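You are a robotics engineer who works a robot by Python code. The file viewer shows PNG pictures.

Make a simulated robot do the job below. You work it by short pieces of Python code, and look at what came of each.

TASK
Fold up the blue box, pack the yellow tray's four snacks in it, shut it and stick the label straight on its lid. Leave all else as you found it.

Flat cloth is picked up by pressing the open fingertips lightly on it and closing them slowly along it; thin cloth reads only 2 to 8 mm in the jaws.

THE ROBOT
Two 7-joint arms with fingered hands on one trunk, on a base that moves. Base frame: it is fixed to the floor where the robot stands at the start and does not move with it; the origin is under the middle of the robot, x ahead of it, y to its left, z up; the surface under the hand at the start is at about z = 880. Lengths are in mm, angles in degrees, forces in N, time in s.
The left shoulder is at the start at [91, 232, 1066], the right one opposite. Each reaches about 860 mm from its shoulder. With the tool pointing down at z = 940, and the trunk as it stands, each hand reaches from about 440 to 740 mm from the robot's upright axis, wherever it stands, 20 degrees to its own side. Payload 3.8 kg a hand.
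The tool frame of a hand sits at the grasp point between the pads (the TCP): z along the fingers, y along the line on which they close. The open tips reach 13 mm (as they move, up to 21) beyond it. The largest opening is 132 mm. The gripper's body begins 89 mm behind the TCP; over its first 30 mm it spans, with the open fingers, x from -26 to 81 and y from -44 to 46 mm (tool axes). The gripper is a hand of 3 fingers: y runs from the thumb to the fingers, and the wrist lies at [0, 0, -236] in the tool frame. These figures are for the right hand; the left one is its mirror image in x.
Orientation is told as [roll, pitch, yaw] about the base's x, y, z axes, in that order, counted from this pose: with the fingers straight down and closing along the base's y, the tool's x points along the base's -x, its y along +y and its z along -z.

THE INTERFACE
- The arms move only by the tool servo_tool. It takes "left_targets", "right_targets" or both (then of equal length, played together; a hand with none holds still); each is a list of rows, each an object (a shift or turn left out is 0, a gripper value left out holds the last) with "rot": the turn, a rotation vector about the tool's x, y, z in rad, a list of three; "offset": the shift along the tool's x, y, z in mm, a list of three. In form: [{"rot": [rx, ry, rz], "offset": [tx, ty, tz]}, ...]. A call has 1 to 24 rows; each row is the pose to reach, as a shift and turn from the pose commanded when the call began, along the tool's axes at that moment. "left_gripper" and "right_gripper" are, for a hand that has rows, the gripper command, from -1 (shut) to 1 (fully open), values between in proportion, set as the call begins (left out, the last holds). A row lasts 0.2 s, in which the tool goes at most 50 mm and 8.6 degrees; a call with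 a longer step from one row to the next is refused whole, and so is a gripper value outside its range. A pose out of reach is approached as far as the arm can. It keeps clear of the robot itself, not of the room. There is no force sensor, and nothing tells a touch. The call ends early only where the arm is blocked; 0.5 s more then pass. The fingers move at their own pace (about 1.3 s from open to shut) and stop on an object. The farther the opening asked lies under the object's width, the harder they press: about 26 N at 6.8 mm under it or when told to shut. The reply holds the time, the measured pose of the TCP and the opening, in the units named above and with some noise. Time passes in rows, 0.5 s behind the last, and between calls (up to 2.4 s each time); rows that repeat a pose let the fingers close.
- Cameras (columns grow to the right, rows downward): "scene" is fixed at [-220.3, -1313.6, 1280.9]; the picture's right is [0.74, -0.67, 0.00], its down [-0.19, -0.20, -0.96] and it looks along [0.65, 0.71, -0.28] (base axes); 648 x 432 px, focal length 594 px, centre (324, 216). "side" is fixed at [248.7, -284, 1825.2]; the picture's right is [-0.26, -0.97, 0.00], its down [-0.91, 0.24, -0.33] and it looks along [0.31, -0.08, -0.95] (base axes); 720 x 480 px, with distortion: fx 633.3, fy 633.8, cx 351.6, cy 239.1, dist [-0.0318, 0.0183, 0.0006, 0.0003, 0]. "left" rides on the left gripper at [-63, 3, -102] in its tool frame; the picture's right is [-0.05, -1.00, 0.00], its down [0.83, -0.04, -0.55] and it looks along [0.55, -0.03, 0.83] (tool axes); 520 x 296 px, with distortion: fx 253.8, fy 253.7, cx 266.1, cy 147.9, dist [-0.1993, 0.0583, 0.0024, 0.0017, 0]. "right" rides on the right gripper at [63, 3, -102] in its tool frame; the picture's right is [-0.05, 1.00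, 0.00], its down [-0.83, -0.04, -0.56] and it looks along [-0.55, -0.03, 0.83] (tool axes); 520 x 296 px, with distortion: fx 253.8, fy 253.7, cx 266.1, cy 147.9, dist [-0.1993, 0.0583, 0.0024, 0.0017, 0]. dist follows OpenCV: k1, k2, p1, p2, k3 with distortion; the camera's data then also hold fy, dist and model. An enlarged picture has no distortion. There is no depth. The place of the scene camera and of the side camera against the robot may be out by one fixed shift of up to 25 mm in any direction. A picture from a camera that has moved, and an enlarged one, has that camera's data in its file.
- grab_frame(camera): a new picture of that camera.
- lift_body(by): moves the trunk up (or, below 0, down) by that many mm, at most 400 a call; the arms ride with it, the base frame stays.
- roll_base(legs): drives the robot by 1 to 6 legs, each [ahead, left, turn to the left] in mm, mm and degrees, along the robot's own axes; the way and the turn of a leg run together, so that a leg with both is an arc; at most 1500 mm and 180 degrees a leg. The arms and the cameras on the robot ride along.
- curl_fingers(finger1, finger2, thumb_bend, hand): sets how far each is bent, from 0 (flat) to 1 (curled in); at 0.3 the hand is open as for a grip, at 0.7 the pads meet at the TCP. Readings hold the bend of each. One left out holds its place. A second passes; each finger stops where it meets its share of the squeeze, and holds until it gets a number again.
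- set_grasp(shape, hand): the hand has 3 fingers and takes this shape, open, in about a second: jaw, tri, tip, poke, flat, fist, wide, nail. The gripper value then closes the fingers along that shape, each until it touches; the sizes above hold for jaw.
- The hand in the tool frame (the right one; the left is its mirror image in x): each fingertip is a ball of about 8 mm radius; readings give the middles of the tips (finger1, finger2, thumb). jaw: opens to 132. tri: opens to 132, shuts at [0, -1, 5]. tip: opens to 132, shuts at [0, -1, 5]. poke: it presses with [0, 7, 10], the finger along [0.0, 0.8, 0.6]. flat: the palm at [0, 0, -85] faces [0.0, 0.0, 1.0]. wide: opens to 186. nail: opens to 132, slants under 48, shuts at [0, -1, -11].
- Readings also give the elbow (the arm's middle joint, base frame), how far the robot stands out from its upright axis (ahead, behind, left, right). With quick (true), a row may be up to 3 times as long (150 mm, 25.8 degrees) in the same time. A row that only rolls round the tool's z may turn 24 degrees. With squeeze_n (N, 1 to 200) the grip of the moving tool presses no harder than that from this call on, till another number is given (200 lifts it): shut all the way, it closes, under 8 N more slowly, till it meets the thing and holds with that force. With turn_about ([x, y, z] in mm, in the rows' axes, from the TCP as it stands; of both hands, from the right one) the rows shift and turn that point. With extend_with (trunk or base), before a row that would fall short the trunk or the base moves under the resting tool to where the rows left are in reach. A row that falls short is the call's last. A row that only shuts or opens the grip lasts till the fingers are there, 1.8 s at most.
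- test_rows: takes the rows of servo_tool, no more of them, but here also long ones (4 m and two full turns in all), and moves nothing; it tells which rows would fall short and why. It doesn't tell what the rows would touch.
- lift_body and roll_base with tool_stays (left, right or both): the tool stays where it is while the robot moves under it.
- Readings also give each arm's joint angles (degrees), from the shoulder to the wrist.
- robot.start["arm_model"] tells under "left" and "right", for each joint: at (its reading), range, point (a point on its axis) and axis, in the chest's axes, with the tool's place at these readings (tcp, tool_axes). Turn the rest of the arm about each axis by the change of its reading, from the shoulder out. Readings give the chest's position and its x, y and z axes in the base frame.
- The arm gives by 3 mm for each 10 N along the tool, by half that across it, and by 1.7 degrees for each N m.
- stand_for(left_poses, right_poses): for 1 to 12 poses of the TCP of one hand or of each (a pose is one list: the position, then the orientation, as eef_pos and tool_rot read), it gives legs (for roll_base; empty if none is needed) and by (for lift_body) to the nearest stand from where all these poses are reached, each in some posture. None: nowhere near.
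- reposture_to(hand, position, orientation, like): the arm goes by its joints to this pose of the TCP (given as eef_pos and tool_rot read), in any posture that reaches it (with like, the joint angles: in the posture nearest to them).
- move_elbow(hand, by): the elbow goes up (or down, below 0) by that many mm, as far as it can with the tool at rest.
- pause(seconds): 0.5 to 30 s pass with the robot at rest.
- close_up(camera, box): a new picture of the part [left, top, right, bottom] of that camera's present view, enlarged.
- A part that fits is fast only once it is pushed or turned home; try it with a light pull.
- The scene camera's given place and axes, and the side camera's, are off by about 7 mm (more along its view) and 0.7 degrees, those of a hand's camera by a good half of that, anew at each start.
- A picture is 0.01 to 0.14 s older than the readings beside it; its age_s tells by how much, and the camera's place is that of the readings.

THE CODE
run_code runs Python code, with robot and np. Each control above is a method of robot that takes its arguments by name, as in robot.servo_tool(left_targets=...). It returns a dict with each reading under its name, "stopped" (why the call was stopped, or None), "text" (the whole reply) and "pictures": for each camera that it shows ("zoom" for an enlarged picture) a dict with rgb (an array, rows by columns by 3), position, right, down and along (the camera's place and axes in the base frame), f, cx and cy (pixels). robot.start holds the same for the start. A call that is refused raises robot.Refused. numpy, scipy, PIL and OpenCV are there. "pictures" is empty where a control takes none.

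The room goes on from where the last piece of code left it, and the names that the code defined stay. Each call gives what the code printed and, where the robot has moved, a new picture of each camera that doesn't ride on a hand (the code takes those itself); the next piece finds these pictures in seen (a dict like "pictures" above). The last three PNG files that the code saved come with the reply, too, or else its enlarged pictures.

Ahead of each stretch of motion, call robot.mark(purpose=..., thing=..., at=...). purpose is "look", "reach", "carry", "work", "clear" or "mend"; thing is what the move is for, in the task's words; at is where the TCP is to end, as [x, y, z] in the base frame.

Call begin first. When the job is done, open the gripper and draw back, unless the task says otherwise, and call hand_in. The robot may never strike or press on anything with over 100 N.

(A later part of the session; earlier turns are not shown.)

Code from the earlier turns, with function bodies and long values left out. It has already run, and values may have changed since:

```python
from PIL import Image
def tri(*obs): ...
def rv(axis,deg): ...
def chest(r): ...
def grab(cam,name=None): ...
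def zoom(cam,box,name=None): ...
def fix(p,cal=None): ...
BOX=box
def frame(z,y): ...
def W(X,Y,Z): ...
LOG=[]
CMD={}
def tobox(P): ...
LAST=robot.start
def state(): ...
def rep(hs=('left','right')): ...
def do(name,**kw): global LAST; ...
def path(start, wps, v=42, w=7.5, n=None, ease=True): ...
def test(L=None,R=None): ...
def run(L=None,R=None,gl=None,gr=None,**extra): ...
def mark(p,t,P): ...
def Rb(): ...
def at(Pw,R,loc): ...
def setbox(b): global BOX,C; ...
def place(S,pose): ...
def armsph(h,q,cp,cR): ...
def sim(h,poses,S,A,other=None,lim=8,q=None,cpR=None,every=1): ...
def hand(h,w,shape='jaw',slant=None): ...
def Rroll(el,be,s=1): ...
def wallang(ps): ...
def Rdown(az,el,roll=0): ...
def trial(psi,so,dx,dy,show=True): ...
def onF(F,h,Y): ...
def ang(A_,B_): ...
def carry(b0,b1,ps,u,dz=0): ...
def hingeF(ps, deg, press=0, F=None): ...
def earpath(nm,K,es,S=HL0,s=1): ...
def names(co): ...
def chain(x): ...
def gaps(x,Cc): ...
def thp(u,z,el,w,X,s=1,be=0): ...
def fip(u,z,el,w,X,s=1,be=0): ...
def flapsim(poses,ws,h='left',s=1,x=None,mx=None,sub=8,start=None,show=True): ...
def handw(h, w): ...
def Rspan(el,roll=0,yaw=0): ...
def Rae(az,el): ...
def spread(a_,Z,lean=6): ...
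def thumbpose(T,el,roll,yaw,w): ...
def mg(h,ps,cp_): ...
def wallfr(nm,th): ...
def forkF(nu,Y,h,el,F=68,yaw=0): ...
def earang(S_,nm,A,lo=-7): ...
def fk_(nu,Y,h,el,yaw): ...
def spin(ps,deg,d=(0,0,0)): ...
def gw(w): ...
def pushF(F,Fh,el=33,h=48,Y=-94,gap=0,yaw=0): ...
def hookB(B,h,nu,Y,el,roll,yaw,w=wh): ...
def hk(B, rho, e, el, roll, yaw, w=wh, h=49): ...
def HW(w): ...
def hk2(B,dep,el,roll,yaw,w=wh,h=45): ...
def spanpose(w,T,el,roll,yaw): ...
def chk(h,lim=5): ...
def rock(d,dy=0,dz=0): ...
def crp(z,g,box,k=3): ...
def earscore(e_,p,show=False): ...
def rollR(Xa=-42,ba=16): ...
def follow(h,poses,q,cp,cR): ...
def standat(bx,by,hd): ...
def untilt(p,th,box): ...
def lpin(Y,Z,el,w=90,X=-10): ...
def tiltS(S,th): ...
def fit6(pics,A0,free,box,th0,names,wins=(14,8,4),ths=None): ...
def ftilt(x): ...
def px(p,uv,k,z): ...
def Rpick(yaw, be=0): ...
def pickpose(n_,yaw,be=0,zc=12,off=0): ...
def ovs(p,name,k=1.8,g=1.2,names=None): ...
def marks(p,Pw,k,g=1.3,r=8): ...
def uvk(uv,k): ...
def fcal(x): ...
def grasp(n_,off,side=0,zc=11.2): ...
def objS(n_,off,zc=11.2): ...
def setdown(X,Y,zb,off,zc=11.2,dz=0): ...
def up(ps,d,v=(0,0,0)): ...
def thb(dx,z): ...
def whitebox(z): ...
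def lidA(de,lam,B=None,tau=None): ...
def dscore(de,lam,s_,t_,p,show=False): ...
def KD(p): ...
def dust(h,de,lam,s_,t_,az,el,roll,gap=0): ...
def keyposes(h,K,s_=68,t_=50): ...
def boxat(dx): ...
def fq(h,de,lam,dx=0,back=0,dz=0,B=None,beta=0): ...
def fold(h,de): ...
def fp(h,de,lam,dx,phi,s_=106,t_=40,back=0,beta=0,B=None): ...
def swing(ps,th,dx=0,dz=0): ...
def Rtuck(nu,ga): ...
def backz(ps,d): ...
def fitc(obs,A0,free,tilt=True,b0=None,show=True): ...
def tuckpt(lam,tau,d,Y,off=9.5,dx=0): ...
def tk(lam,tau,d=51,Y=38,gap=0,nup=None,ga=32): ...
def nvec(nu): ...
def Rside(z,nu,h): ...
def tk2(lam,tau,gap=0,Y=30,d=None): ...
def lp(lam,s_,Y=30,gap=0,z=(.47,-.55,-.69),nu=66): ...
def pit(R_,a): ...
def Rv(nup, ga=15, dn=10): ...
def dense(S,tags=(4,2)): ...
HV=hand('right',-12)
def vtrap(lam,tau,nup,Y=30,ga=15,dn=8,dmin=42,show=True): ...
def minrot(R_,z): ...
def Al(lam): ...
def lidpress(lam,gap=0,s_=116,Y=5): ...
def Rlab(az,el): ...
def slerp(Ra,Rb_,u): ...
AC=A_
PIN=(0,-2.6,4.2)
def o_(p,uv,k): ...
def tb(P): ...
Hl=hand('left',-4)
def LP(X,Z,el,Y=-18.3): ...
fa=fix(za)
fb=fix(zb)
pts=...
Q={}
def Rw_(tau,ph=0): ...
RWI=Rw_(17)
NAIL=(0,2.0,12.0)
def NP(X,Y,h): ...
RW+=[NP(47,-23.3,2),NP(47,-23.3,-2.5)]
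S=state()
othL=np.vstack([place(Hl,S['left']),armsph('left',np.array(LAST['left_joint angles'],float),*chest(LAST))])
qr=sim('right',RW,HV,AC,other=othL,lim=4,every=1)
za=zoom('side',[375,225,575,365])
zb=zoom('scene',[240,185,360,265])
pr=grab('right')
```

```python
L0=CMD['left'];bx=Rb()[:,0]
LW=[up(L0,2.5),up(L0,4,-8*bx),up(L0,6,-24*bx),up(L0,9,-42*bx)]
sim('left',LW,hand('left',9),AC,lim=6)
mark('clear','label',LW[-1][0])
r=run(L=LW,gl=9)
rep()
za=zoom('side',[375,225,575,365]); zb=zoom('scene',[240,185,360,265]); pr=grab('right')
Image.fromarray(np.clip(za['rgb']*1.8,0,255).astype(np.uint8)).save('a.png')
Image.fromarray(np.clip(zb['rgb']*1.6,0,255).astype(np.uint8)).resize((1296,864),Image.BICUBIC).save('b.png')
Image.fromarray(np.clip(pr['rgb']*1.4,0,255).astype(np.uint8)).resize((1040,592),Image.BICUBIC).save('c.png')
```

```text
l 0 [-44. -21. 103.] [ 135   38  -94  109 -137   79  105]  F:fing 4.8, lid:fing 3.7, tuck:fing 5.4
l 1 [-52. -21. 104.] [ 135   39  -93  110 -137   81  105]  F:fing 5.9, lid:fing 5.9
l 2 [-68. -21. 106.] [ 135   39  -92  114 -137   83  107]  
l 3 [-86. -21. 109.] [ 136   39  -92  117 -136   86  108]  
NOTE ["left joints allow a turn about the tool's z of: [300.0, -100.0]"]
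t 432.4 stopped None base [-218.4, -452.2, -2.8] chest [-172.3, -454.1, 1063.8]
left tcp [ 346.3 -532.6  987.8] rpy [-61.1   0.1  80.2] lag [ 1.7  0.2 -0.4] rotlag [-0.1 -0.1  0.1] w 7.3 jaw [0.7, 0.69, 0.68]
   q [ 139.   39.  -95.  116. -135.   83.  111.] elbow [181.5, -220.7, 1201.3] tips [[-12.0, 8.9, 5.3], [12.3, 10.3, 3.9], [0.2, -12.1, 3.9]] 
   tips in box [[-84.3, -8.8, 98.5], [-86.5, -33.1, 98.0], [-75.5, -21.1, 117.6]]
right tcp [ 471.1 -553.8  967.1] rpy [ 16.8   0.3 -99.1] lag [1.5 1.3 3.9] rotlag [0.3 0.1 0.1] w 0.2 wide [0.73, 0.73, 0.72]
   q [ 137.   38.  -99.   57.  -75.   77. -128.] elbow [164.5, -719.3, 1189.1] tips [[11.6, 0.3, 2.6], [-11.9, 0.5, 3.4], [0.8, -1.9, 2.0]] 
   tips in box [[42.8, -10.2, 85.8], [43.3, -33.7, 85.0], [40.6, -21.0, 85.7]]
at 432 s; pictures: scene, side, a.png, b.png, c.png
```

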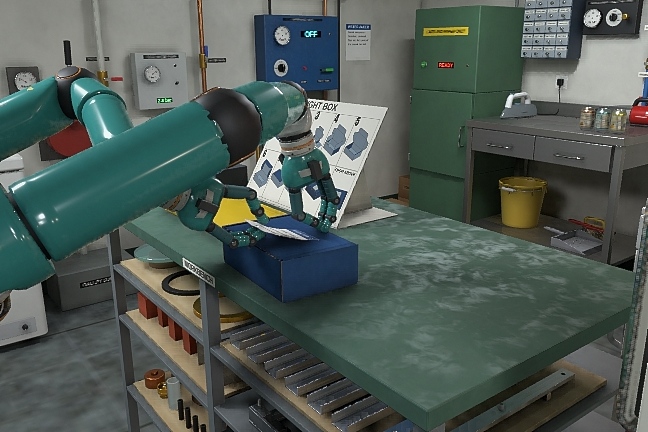

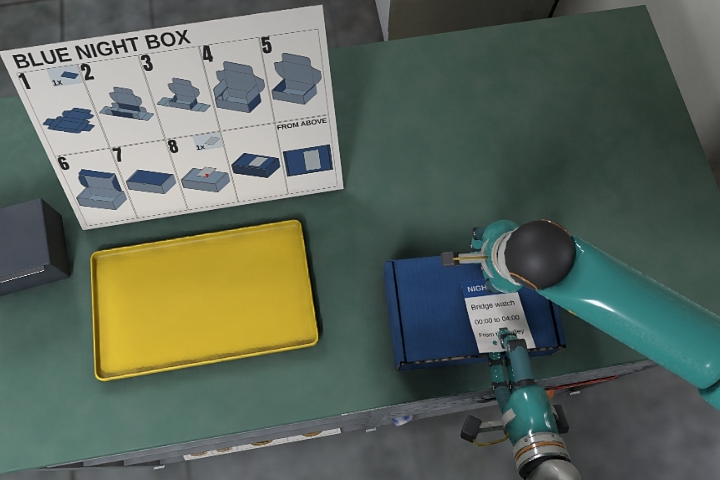

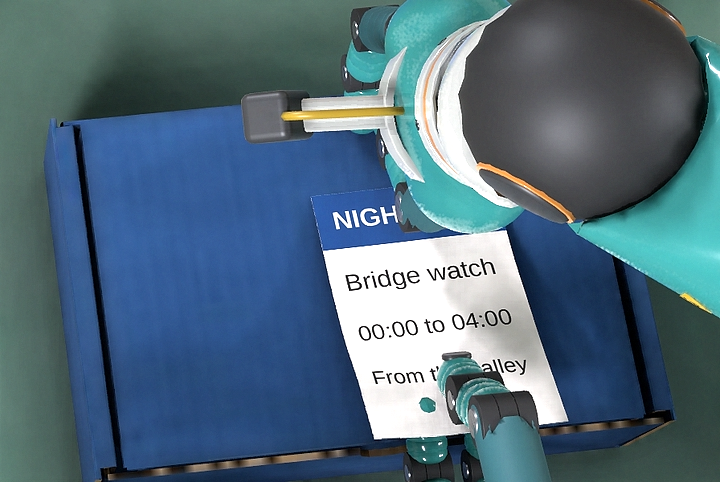

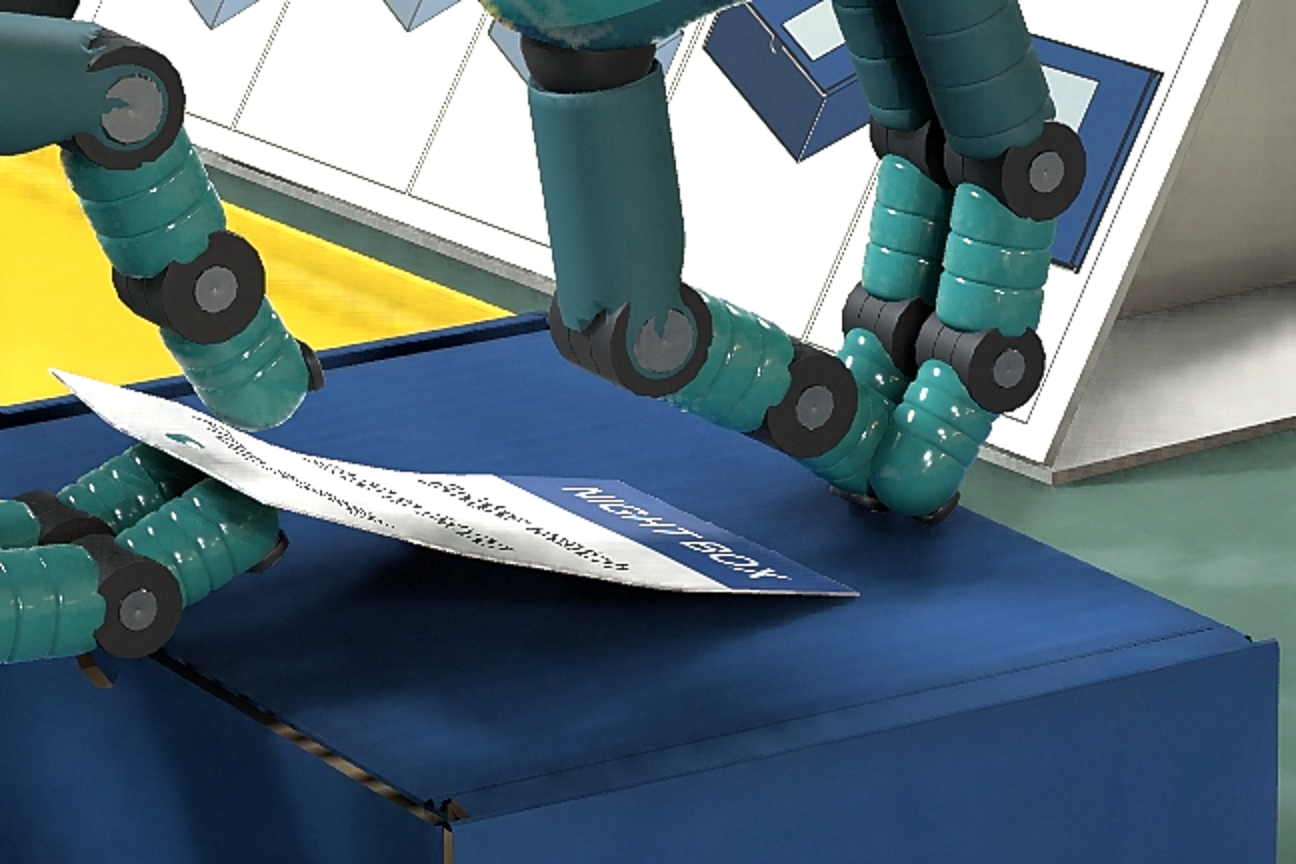

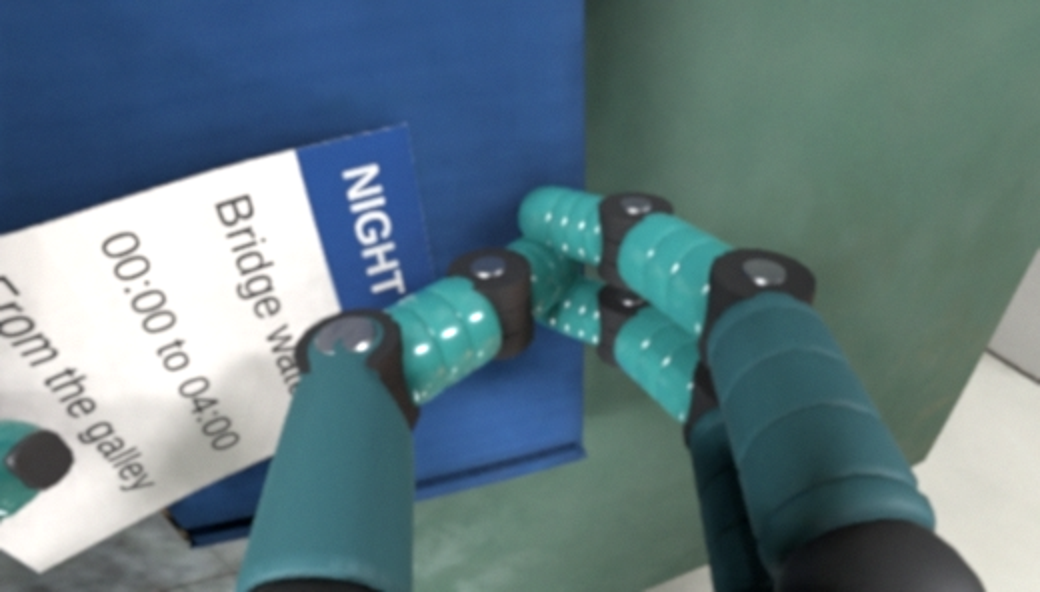

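```python
zl=zoom('left',[190,20,340,220]); zb2=zoom('scene',[238,212,292,248]); za=zoom('side',[375,240,585,380])
Image.fromarray(np.clip(zl['rgb']*1.2,0,255).astype(np.uint8)).resize((1560,885),Image.BICUBIC).save('a.png')
Image.fromarray(np.clip(zb2['rgb']*1.4,0,255).astype(np.uint8)).resize((1296,864),Image.BICUBIC).save('b.png')
Image.fromarray(np.clip(za['rgb']*1.6,0,255).astype(np.uint8)).resize((1440,964),Image.BICUBIC).save('c.png')
r=zl['r']; print({k:r[k] for k in r if k not in ('pictures','text') and ('left' in k or k=='t')})
for n_,r_ in LOG[-3:]: print(n_,r_['t'],r_['left_grip_width'],r_['left_bend'],r_['text'][:0])
print(LOG[-1][1]['text'])
```

```text
{}
servo_tool 426.5 0.0 [0.72, 0.72, 0.7] 
servo_tool 431.0 0.0 [0.72, 0.72, 0.7] 
servo_tool 432.4 7.3 [0.7, 0.69, 0.68] 
t: 432.4
left_eef_pos: [346.3, -532.6, 987.8]
left_tool_rot: [-61.1, 0.1, 80.2]
left_grip_width: 7.3
left_shape: jaw
left_bend: [0.7, 0.69, 0.68]
left_fingertips: [[-12.0, 8.9, 5.3], [12.3, 10.3, 3.9], [0.2, -12.1, 3.9]]
left_joint angles: [138.8, 39.0, -95.4, 116.4, -134.8, 83.3, 110.7]
left_elbow: [181.5, -220.7, 1201.3]
right_eef_pos: [471.1, -553.8, 967.1]
right_tool_rot: [16.8, 0.3, -99.1]
right_grip_width: 0.2
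right_shape: wide
right_bend: [0.73, 0.73, 0.72]
right_fingertips: [[11.6, 0.3, 2.6], [-11.9, 0.5, 3.4], [0.8, -1.9, 2.0]]
right_joint angles: [136.9, 38.2, -99.4, 57.0, -75.2, 77.1, -127.7]
right_elbow: [164.5, -719.3, 1189.1]
left joints allow a turn about the tool's z of: [300.0, -100.0]
trunk travel left (down, up): [-365.0, 117.0]
robot x, y, heading: [-218.4, -452.2, -2.8]
stands out: [728.0, 280.0, 322.0, 329.0]
chest position: [-172.3, -454.1, 1063.8]
chest axes: [[0.8837, -0.0421, -0.4661], [0.0475, 0.9989, -0.0001], [0.4656, -0.0221, 0.8847]]
at 432 s; pictures: a.png, b.png, c.png
```

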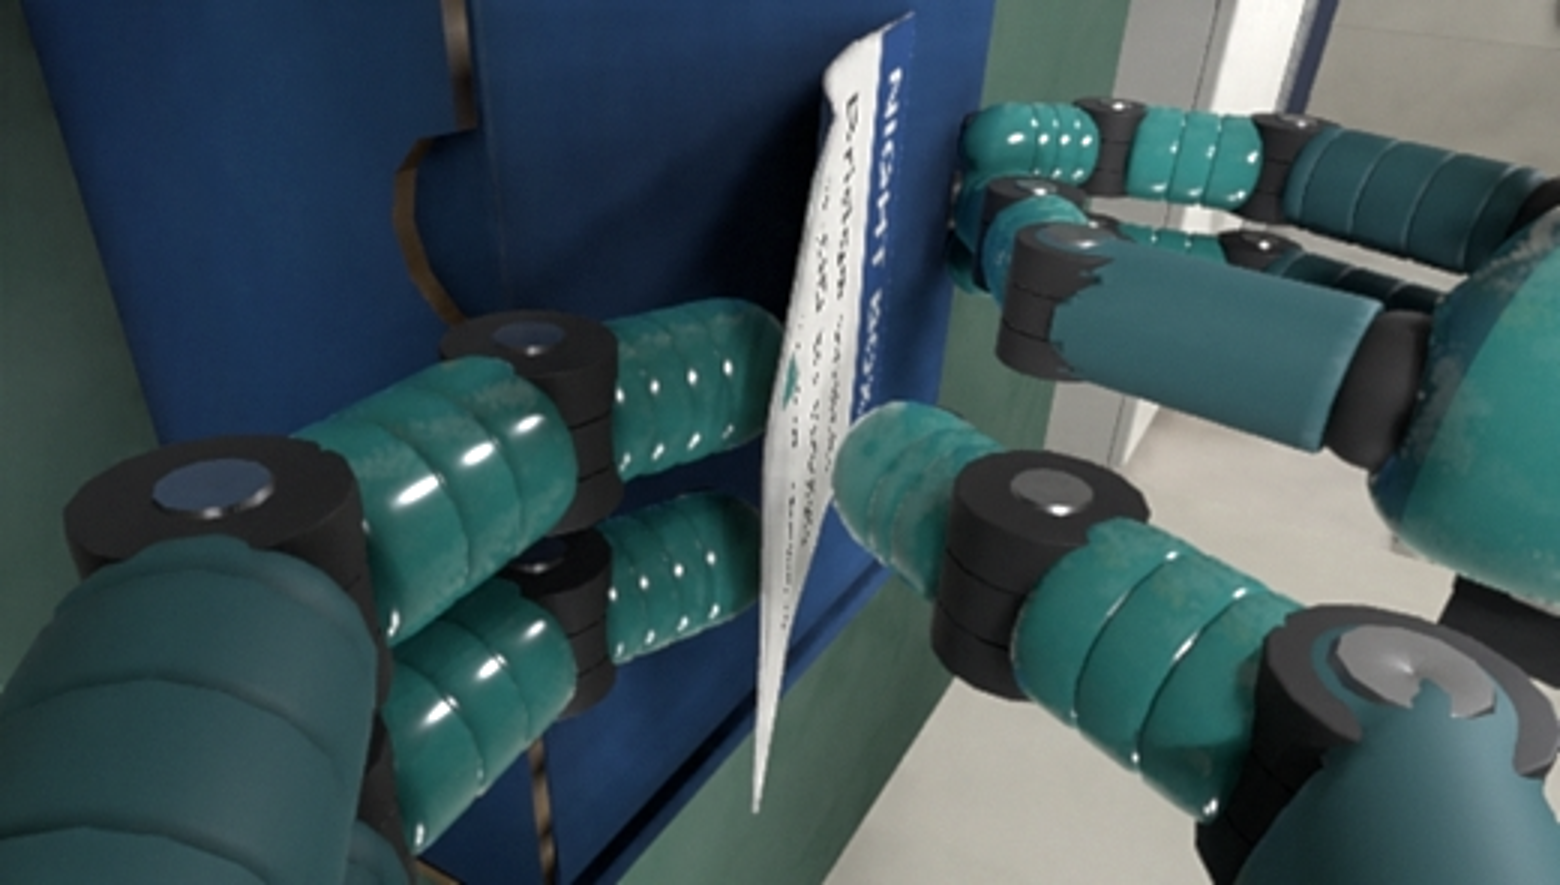

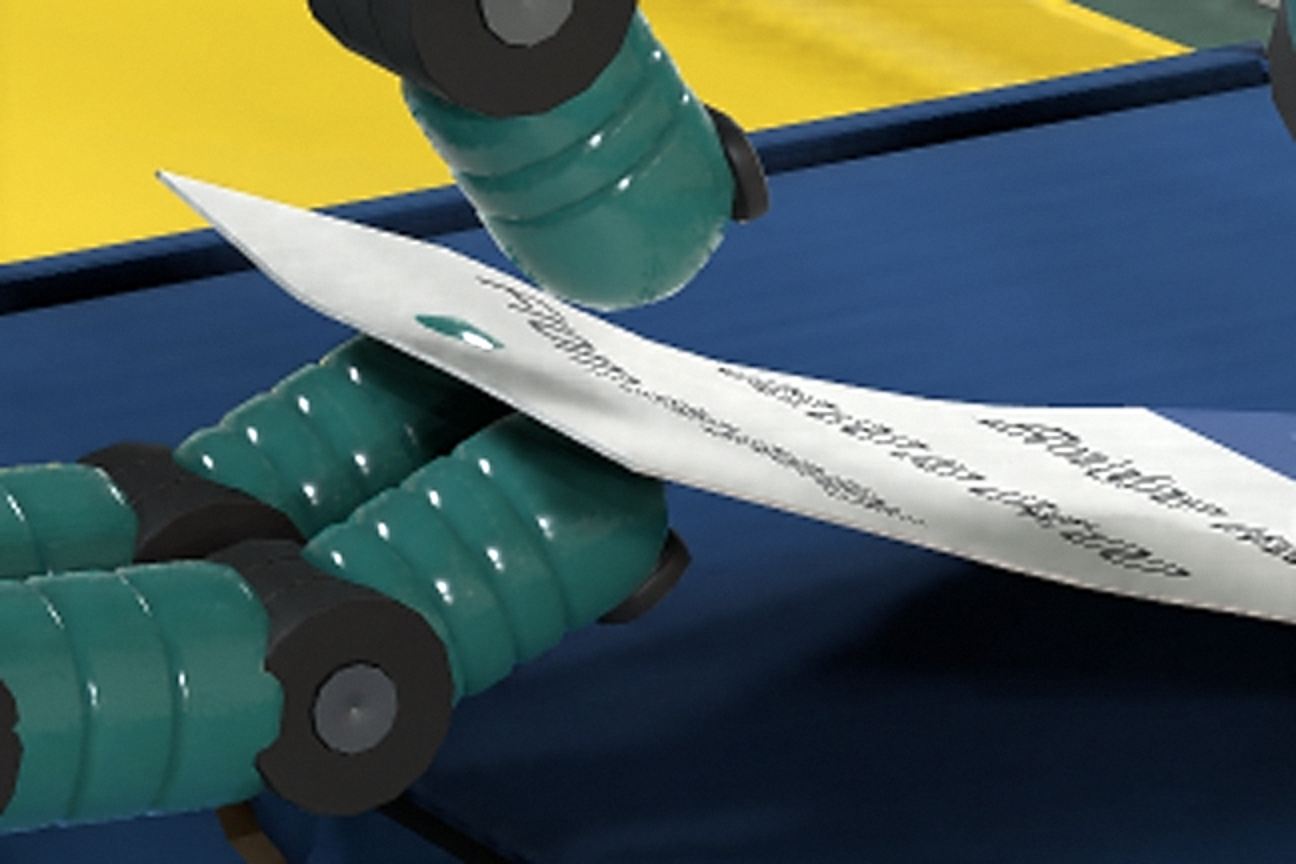

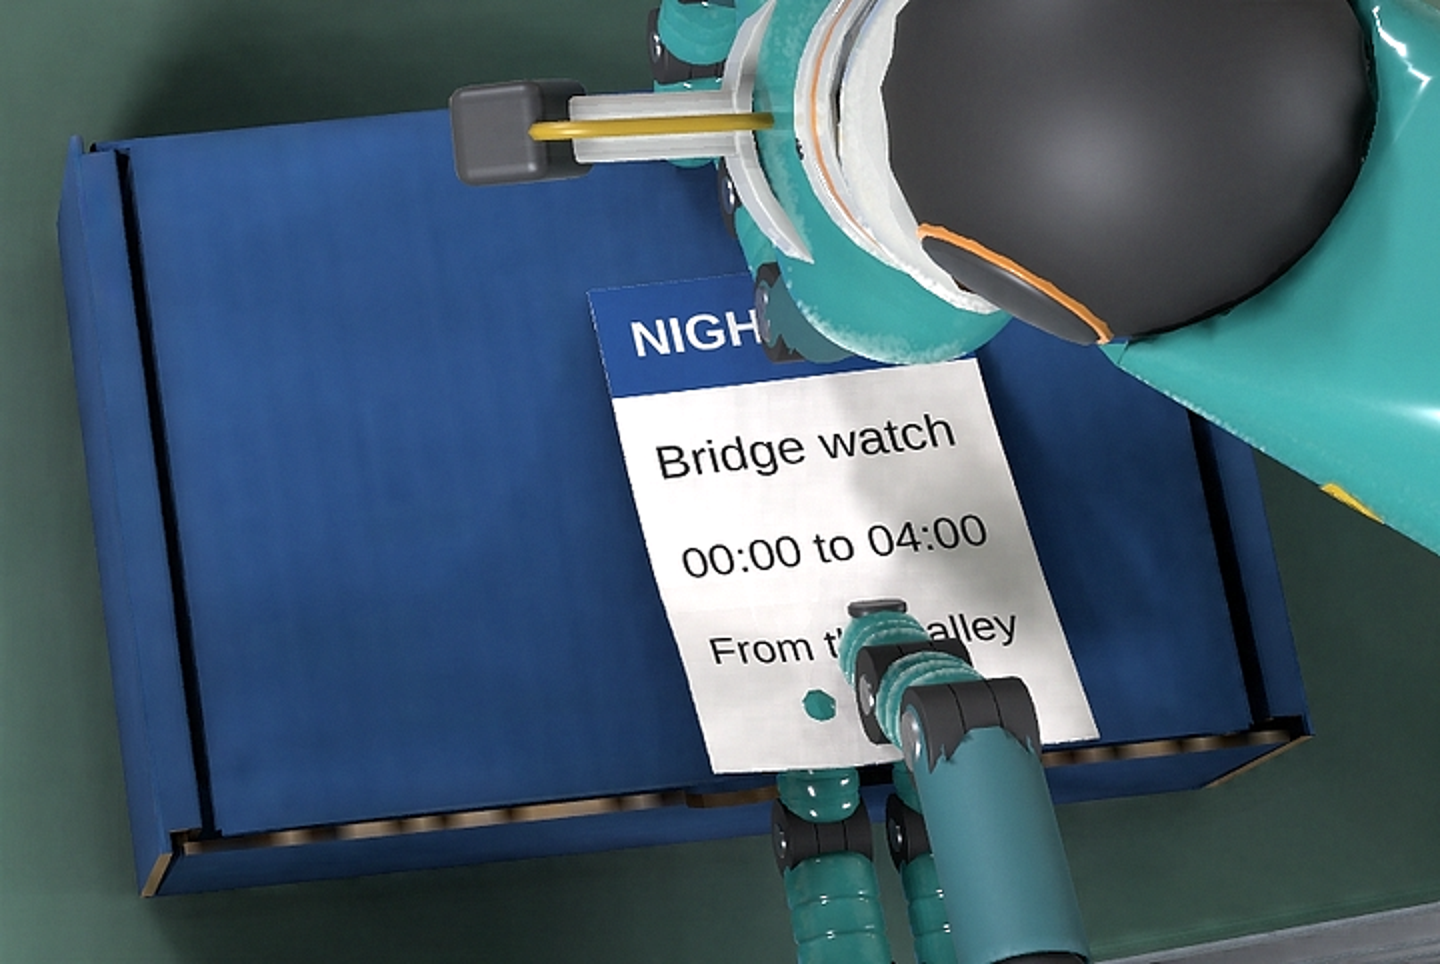

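```python
r=do('pause',seconds=0.5); print(r['t'],r['left_grip_width'],r['left_bend'],r['left_fingertips'],r['right_eef_pos'])
prev=None
for n_,r_ in LOG:
    if prev is not None:
        for h in('left','right'):
            k=h+'_grip_width'
            if k in r_ and k in prev and r_[k]-prev[k]>2 and prev[k]<25: print(n_,h,prev['t'],r_['t'],prev[k],'->',r_[k],prev[h+'_bend'],r_[h+'_bend'])
    prev={**(prev or {}),**r_}
```

```text
432.9 7.0 [0.7, 0.7, 0.68] [[-12.0, 8.9, 5.3], [11.2, 8.8, 4.2], [0.2, -12.1, 3.9]] [471.1, -553.8, 967.1]
servo_tool right 81.3 85.1 0.1 -> 42.4 [0.74, 0.73, 0.73] [0.58, 0.57, 0.57]
servo_tool right 95.7 99.4 0.5 -> 44.2 [0.69, 0.7, 0.7] [0.56, 0.58, 0.56]
servo_tool left 105.4 113.1 0.2 -> 61.9 [0.73, 0.73, 0.72] [0.51, 0.51, 0.51]
servo_tool right 127.6 136.6 0.3 -> 20.7 [0.73, 0.73, 0.71] [0.64, 0.64, 0.64]
set_grasp right 146.4 147.4 20.4 -> 150.4 [0.64, 0.64, 0.64] [0.06, 0.05, 0.32]
servo_tool right 198.8 200.4 3.4 -> 61.5 [0.69, 0.69, 0.69] [0.51, 0.51, 0.51]
servo_tool left 203.1 205.5 13.5 -> 90.0 [0.67, 0.67, 0.67] [0.43, 0.43, 0.43]
servo_tool right 222.7 225.9 10.6 -> 34.9 [0.69, 0.69, 0.67] [0.59, 0.6, 0.59]
servo_tool left 261.2 267.3 0.3 -> 131.6 [0.72, 0.72, 0.7] [0.3, 0.3, 0.3]
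servo_tool left 306.2 310.2 0.0 -> 36.3 [0.72, 0.72, 0.7] [0.59, 0.59, 0.59]
servo_tool right 306.2 310.2 0.3 -> 37.3 [0.73, 0.72, 0.7] [0.59, 0.59, 0.59]
servo_tool right 324.0 326.8 0.2 -> 23.1 [0.71, 0.71, 0.69] [0.63, 0.63, 0.64]
servo_tool left 339.2 341.2 0.1 -> 20.1 [0.72, 0.71, 0.69] [0.64, 0.64, 0.64]
servo_tool left 387.9 404.4 0.0 -> 29.9 [0.73, 0.73, 0.7] [0.61, 0.61, 0.61]
set_grasp right 404.4 405.4 0.2 -> 151.3 [0.73, 0.73, 0.71] [0.05, 0.06, 0.32]
servo_tool left 431.0 432.4 0.0 -> 7.3 [0.72, 0.72, 0.7] [0.7, 0.69, 0.68]
at 433 s; pictures: scene, side
```

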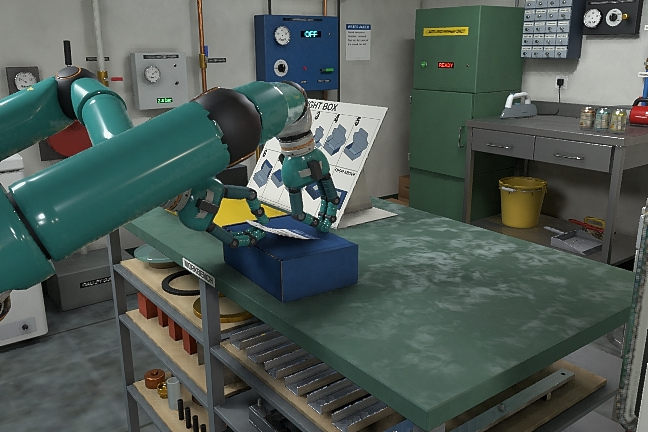

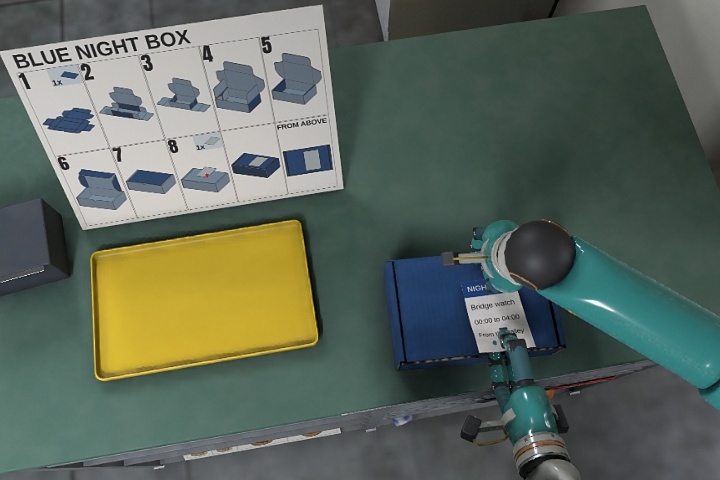

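```python
fa=fix(za);fb=fix(zb)
pts={'FL':((588,292),(622,481)),'BL':((612,398),(497,475)),'BR':((975,359),(733,591)),'NL':((714,773),(50,369)),'NR':((1099,739),(252,499))}
Q2={}
for n_,(u1,u2) in pts.items():
    c_=tri(o_(fa,u1,2),o_(fb,u2,2)); Q2[n_]=tb(c_[0]); print(n_,Q2[n_],np.round(c_[1],1),'moved',Q2[n_]-Q.get(n_,np.array([-50.6,-61.8,104.1])))
print('FR on lid',tb(px(fb,(859,595),2,879+2.5+73.9)))
S=state();print(tobox(S['left_w']).round(1), 'before',[[-38.5,-10.6,95],[-40.5,-34.5,94.2]])
obs=[(fa,2,'oL',(-75.3,187),(166,854),0),(fa,2,'oL',(-75.3,115.5),(147,895),0),(fa,2,'oL',(75.3,187),(77,138),0),(fa,2,'oR',(-75.3,-187),(1306,736),0),(fa,2,'oR',(-75.3,-115.5),(1207,786),0),
(fa,2,'lid',(289,105),(219,834),-1.5),(fa,2,'lid',(289,-105),(1247,729),-1.5),(fa,2,'lid',(145,105),(130,150),-1.5),(fa,2,'F',(-144.5,113),(186,848),0),(fa,2,'F',(-144.5,-113),(1287,735),0),
(fb,2,'oR',(-75.3,-187),(450,827),0),(fb,2,'oR',(75.3,-187),(1277,643),0)]
b2,A2=fitc(obs,AC,['F'],tilt=False,b0=BOX)
print('shift in old box frame',tobox(b2['c']-[0,0,4]))
for X,Y in ((-75.3,117),(-75.3,-117)):
    P=b2['c']+rv([0,0,1],b2['yaw'])@np.array([X,Y,0]); print('front corner to bench edge',P[0]-(294+0.1*(P[1]+580)))
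```

```text
FL [12.3 15.4 73.6] [0.7 0.7] moved [-45.8   1.   -0.3]
BL [-12.1  15.3  79. ] [0.5 0.5] moved [-44.8   0.5   1.9]
BR [-11.7 -60.4  79.1] [0.4 0.4] moved [-44.3   0.6   2.3]
NL [-94.6  14.7 111.7] [0.4 0.4] moved [-44.9   0.4   4. ]
NR [-96.4 -60.4 109.9] [0.4 0.4] moved [-45.8   1.4   5.8]
FR on lid [ 12.7 -60.5  74. ]
[[-84.2  -8.7  98.2]
 [-85.4 -31.9  98.9]
 [-75.4 -21.  117.3]] before [[-38.5, -10.6, 95], [-40.5, -34.5, 94.2]]
c [ 415.2 -520.9  882.9] yaw/roll/pitch [-9.2  0.  -0. ] {'F': np.float64(89.1)} lam -0.5 res [1.  0.7 0.7 0.8 1.6 0.5 1.  0.2 0.9 1.  0.6 1. ]
shift in old box frame [-18.6   1.7  -0. ]
front corner to bench edge 46.94718685682142
front corner to bench edge 32.58660136890228
at 433 s; pictures: none, as the robot has not moved
```

```python
setbox(b2); AC=A2
pin0=CMD['left'][0]+CMD['left'][1]@np.array(PIN); print('cmd pinch in new box frame',tobox(pin0))
Yl=-15.3
LW=[LP(-63,114,28,-19.5),LP(-56,127,26,-18),LP(-45,137,24,-16.5),LP(-33,138,24,Yl),LP(-28,132.5,24,Yl),LP(-28.2,126,24,Yl),LP(-32.5,117.5,25,Yl),LP(-37,108.5,27,Yl),LP(-40.3,101.5,29,Yl)]
print([tobox(p[0]+p[1]@np.array(PIN)).round(1).tolist() for p in LW[:1]])
RWI2=rv([0,0,1],-30)@Rw_(17)
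def NP2(X,Y,h): return at(W(X-1,Y,73.3+0.009*X+h+2.2),RWI2,NAIL)
R0_=CMD['right']
RW=path(R0_,[up(R0_,16)],n=1); RW+=path(RW[-1],[NP2(50,-95,42)],n=5)
LW=[CMD['left']]*0+LW
oth=[place(Hl,p) for p in LW]
qr=sim('right',RW,HV,AC,other=oth,lim=6)
RP=path(RW[-1],[NP2(36,-45,24),NP2(32,-20,9)],v=30)+[NP2(32,-20,1),NP2(32,-20,-6)]
qr=sim('right',RP,HV,AC,other=place(hand('left',9),LW[-1]),lim=2,q=qr)
test(L=LW,R=RW)
```

```text
cmd pinch in new box frame [-62.9 -23.  109.5]
[[-63.2, -22.5, 113.5]]
r 0 [ 59. -25. 100.] [ 135   39  -93   57  -80   81 -127]  
r 1 [ 56. -38. 106.] [ 134   40  -90   59  -83   85 -121]  
r 2 [ 53. -52. 112.] [ 134   42  -89   60  -85   87 -115]  
r 3 [ 50. -65. 117.] [ 135   43  -89   61  -85   89 -109]  
r 4 [ 47. -79. 123.] [ 135   44  -89   62  -85   91 -104]  
r 5 [ 44. -92. 129.] [136  45 -90  62 -85  93 -99]  
r 0 [ 41. -79. 124.] [136  43 -90  62 -85  93 -98]  
r 1 [ 34. -54. 115.] [136  40 -90  61 -85  92 -95]  other:thumb 22.9
r 2 [ 28. -29. 103.] [135  37 -90  60 -85  91 -93]  other:thumb 14.4
r 3 [ 26. -17.  96.] [135  35 -90  59 -85  91 -92]  other:thumb 16.0
r 4 [ 26. -17.  88.] [135  35 -91  60 -85  90 -92]  lid:th -0.3, other:thumb 14.0
r 5 [ 26. -17.  81.] [134  35 -91  60 -85  90 -91]  lid:th -5.1, lid:thumb -2.6, other:thumb 12.6
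9 rows: every row is in reach
left fingertips at the last pose, as now bent (base frame): [[370.0, -519.0, 969.0], [365.0, -543.0, 969.0], [377.0, -533.0, 987.0]]
right fingertips at the last pose, as now bent (base frame): [[453.0, -610.0, 1004.0], [438.0, -629.0, 1004.0], [444.0, -618.0, 1005.0]]
at 433 s; pictures: scene, side
```

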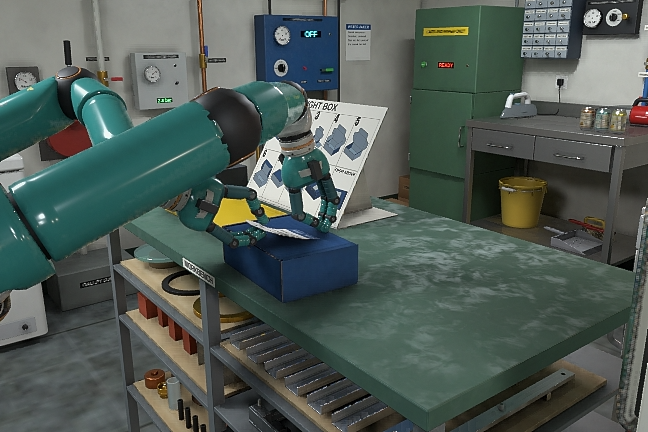

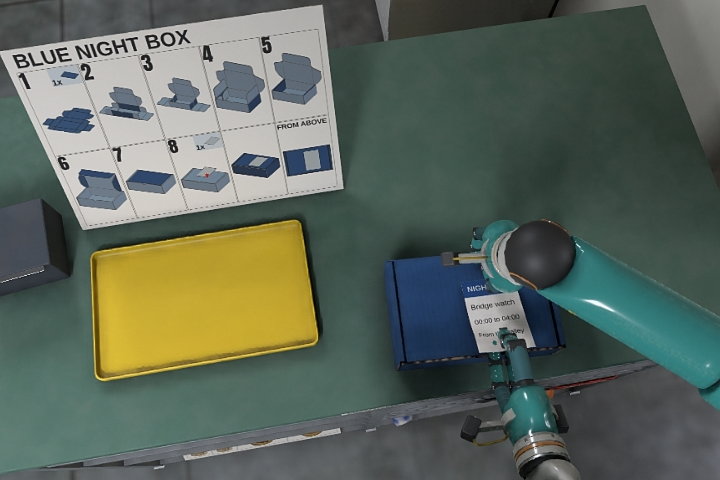

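```python
mark('mend','label',LW[-1][0])
r=run(L=[CMD['left']],R=RW,gl=0)
print(LAST['left_grip_width'],LAST['left_fingertips'])
if LAST['left_grip_width']<1.5 and not r['stopped']:
    r=run(L=LW)
rep()
za=zoom('side',[375,240,585,380]); zb=zoom('scene',[240,185,360,265])
Image.fromarray(np.clip(za['rgb']*1.8,0,255).astype(np.uint8)).resize((1440,964),Image.BICUBIC).save('a.png')
Image.fromarray(np.clip(zb['rgb']*1.6,0,255).astype(np.uint8)).resize((1296,864),Image.BICUBIC).save('b.png')
```

```text
NOTE ["left joints allow a turn about the tool's z of: [300.0, -100.0]", "right joints allow a turn about the tool's z of: [280.0, -70.0]"]
0.1 [[-11.5, 7.9, 3.5], [11.6, 5.3, 4.1], [-0.4, -5.1, 2.6]]
NOTE ["left joints allow a turn about the tool's z of: [310.0, -100.0]"]
t 436.8 stopped None base [-218.4, -452.2, -2.8] chest [-173.4, -454.4, 1064.6]
left tcp [ 366.5 -531.6  979.2] rpy [-61.2  -0.1  80.3] lag [-0.9  0.1 -0.4] rotlag [ 0.1 -0.2  0.2] w 0.1 jaw [0.7, 0.71, 0.71]
   q [ 137.   39.  -96.  113. -137.   81.  109.] elbow [185.2, -216.5, 1192.4] tips [[-11.5, 7.9, 3.5], [11.6, 5.3, 4.1], [-0.4, -5.1, 2.6]] 
   tips in box [[-47.0, -6.8, 91.7], [-45.4, -29.9, 93.7], [-41.6, -18.0, 103.5]]
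right tcp [ 444.4 -617.5 1006.5] rpy [  16.9    0.1 -129.3] lag [ 0.2  1.6 -1.2] rotlag [ 0.1  0.  -0.1] w 0.2 wide [0.73, 0.73, 0.72]
   q [ 143.   44. -105.   61.  -73.   85. -100.] elbow [145.3, -743.2, 1222.4] tips [[11.6, 0.3, 2.6], [-11.9, 0.5, 3.4], [0.8, -1.9, 2.0]] 
   tips in box [[51.0, -81.1, 125.2], [39.6, -101.7, 124.5], [43.6, -89.3, 125.2]]
at 437 s; pictures: scene, side, a.png, b.png
```

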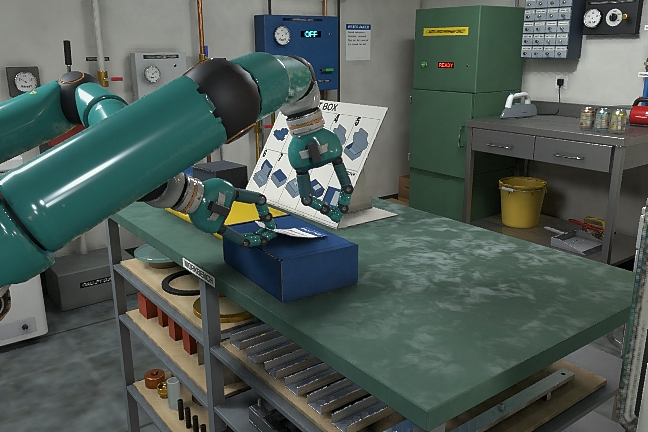

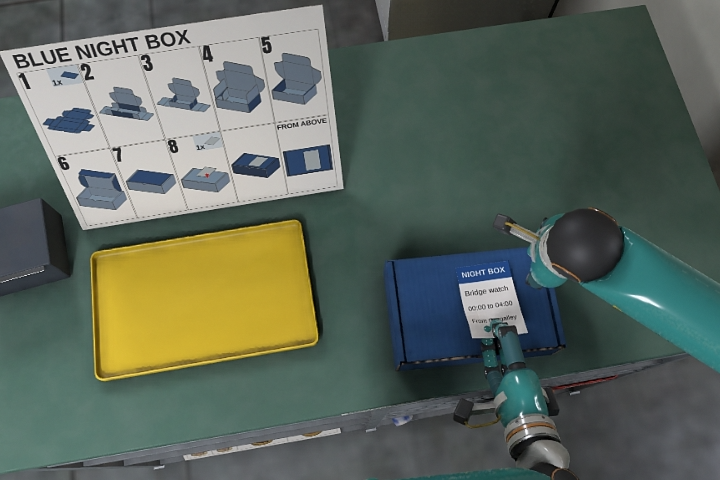

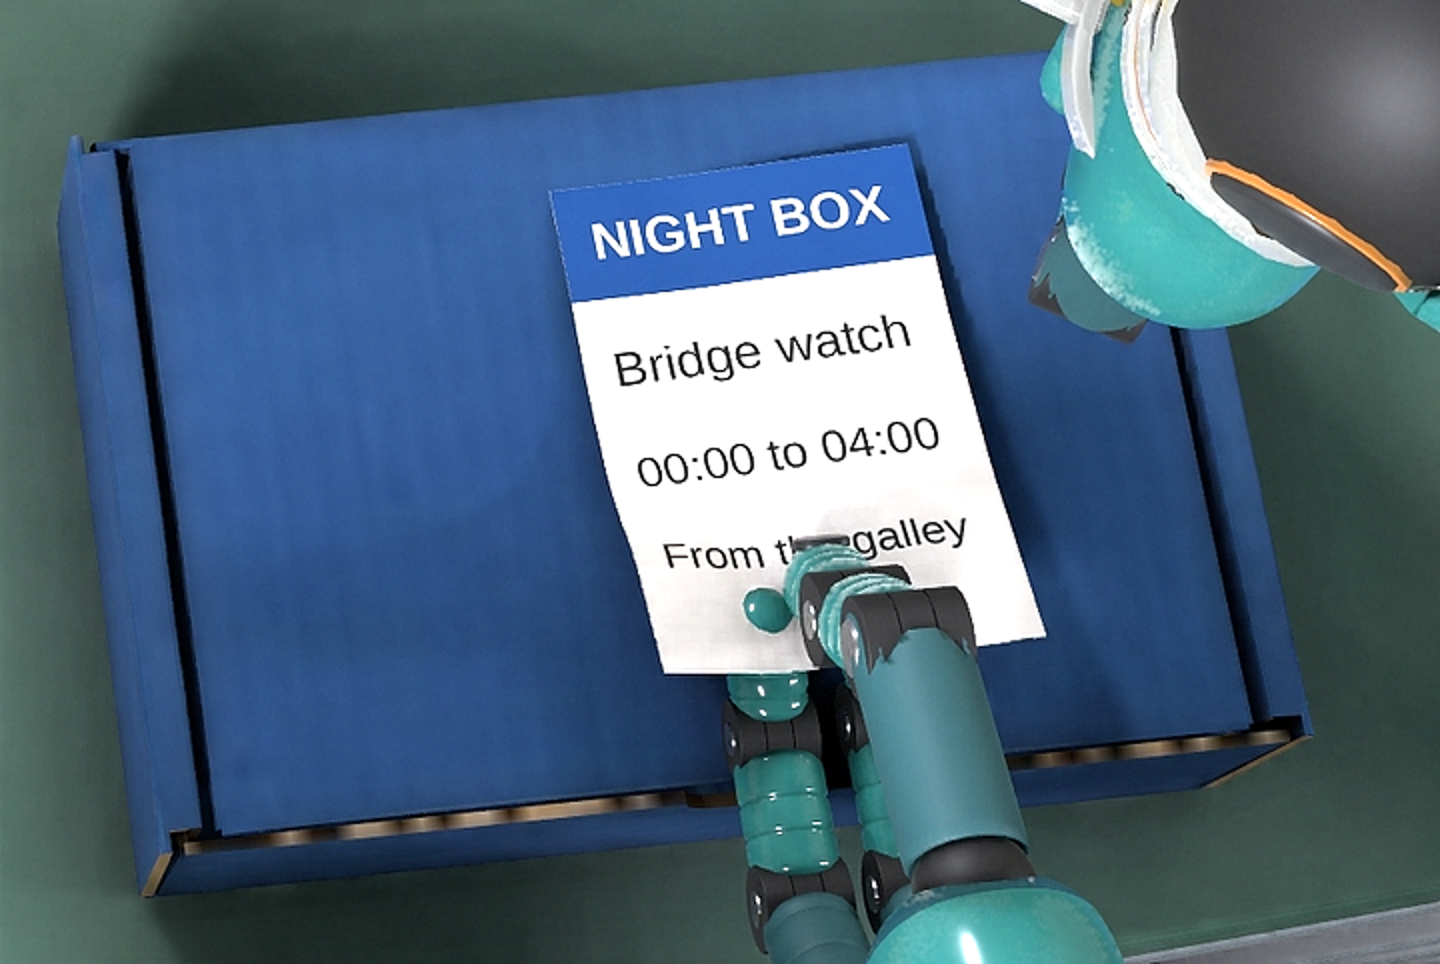

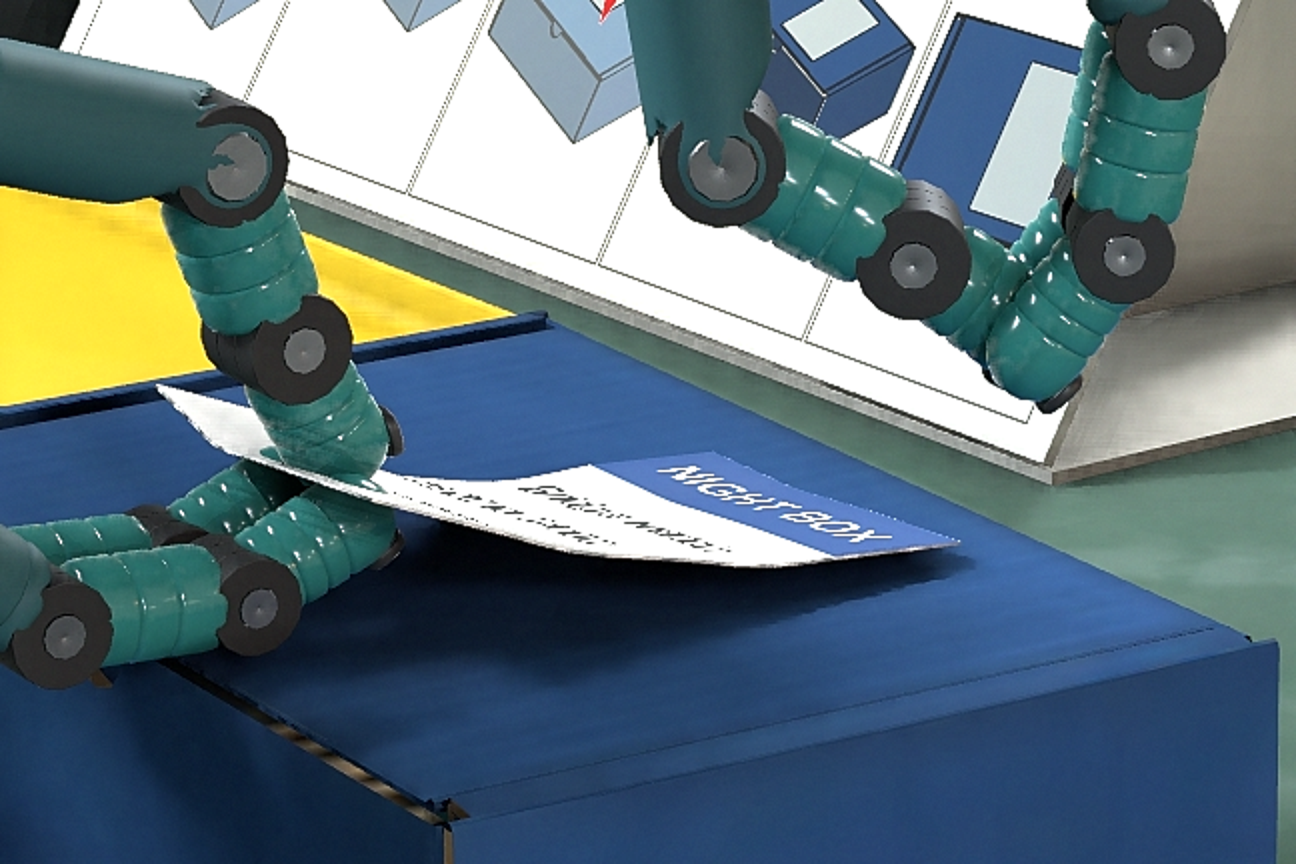

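```python
fa=fix(za);fb=fix(zb)
pts={'FL':((549,191),(712,453)),'FR':((908,143),(961,541)),'BL':((573,302),(591,464)),'BR':((934,254),(834,556)),'NL':((664,673),(158,386)),'NR':((1047,636),(385,503))}
Q={}
for n_,(u1,u2) in pts.items():
    c_=tri(o_(fa,u1,2),o_(fb,u2,2)); Q[n_]=tb(c_[0]); print(n_,Q[n_],np.round(c_[1],1))
print('far edge yaw',np.degrees(np.arctan2(Q['FR'][0]-Q['FL'][0],Q['FL'][1]-Q['FR'][1])),np.degrees(np.arctan2(Q['BR'][0]-Q['BL'][0],Q['BL'][1]-Q['BR'][1])))
print('lid corners',[tb(px(fa,u,2,879+2.5+z_)) for u,z_ in (((130,150),73.9),((219,834),72.6),((1247,729),72.6))])
```

```text
FL [52.8 18.7 73.8] [0.1 0.1]
FR [ 54.4 -57.3  77.7] [0.2 0.2]
BL [27.9 17.9 76.3] [0.2 0.2]
BR [ 29.4 -57.6  79.7] [0.1 0.1]
NL [-54.6  17.6 104.1] [0.6 0.6]
NR [-54.6 -58.6 103.8] [1.1 1.1]
far edge yaw 1.206048779219959 1.1381770074881843
lid corners [array([ 70.6, 105.2,  74. ]), array([-73. , 105.2,  72.7]), array([ -73.4, -104. ,   72.7])]
at 437 s; pictures: none, as the robot has not moved
```

```python
Lp=CMD['left'];pinw=Lp[0]+Lp[1]@np.array(PIN)
Ln=at(pinw+3.5*Rb()[:,0]+np.array([0,0,1.0]),rv([0,0,1],-0.8)@Lp[1],PIN)
RP=path(CMD['right'],[NP2(38,-45,24),NP2(34,-20,9)],v=30)+[NP2(34,-20,1),NP2(34,-20,-6)]
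mark('work','label',RP[-1][0])
r=run(L=[Ln],R=RP)
rep()
za=zoom('side',[375,240,585,380]); zb=zoom('scene',[240,185,360,265]); pr=grab('right')
Image.fromarray(np.clip(za['rgb']*1.8,0,255).astype(np.uint8)).save('a.png')
Image.fromarray(np.clip(zb['rgb']*1.6,0,255).astype(np.uint8)).resize((1296,864),Image.BICUBIC).save('b.png')
Image.fromarray(np.clip(pr['rgb']*1.4,0,255).astype(np.uint8)).resize((1040,592),Image.BICUBIC).save('c.png')
```

```text
NOTE ["left joints allow a turn about the tool's z of: [310.0, -100.0]", "right joints allow a turn about the tool's z of: [280.0, -80.0]"]
t 438.8 stopped None base [-218.4, -452.2, -2.8] chest [-175.4, -454.8, 1064.9]
left tcp [ 369.7 -530.7  980.1] rpy [-61.1  -0.3  79.3] lag [-1.2  1.5 -0.5] rotlag [ 0.3 -0.2  0. ] w 0.1 jaw [0.71, 0.71, 0.71]
   q [ 137.   40.  -96.  113. -137.   79.  108.] elbow [188.0, -213.1, 1191.9] tips [[-12.2, 7.8, 4.3], [12.6, 6.2, 4.9], [-0.4, -5.1, 2.6]] 
   tips in box [[-43.0, -4.7, 92.4], [-42.4, -29.5, 93.4], [-38.6, -16.7, 104.4]]
right tcp [ 440.5 -541.3  965.4] rpy [  17.1    0.4 -129.4] lag [0.1 1.2 5.8] rotlag [ 0.2 -0.3 -0.2] w 0.2 wide [0.73, 0.73, 0.72]
   q [ 140.   34. -104.   58.  -74.   83.  -93.] elbow [162.5, -693.0, 1200.6] tips [[11.6, 0.3, 2.6], [-11.9, 0.5, 3.4], [0.3, -2.2, 0.9]] 
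   tips in box [[35.0, -6.5, 84.2], [23.5, -27.1, 83.3], [26.8, -14.9, 85.0]]
at 439 s; pictures: scene, side, a.png, b.png, c.png
```

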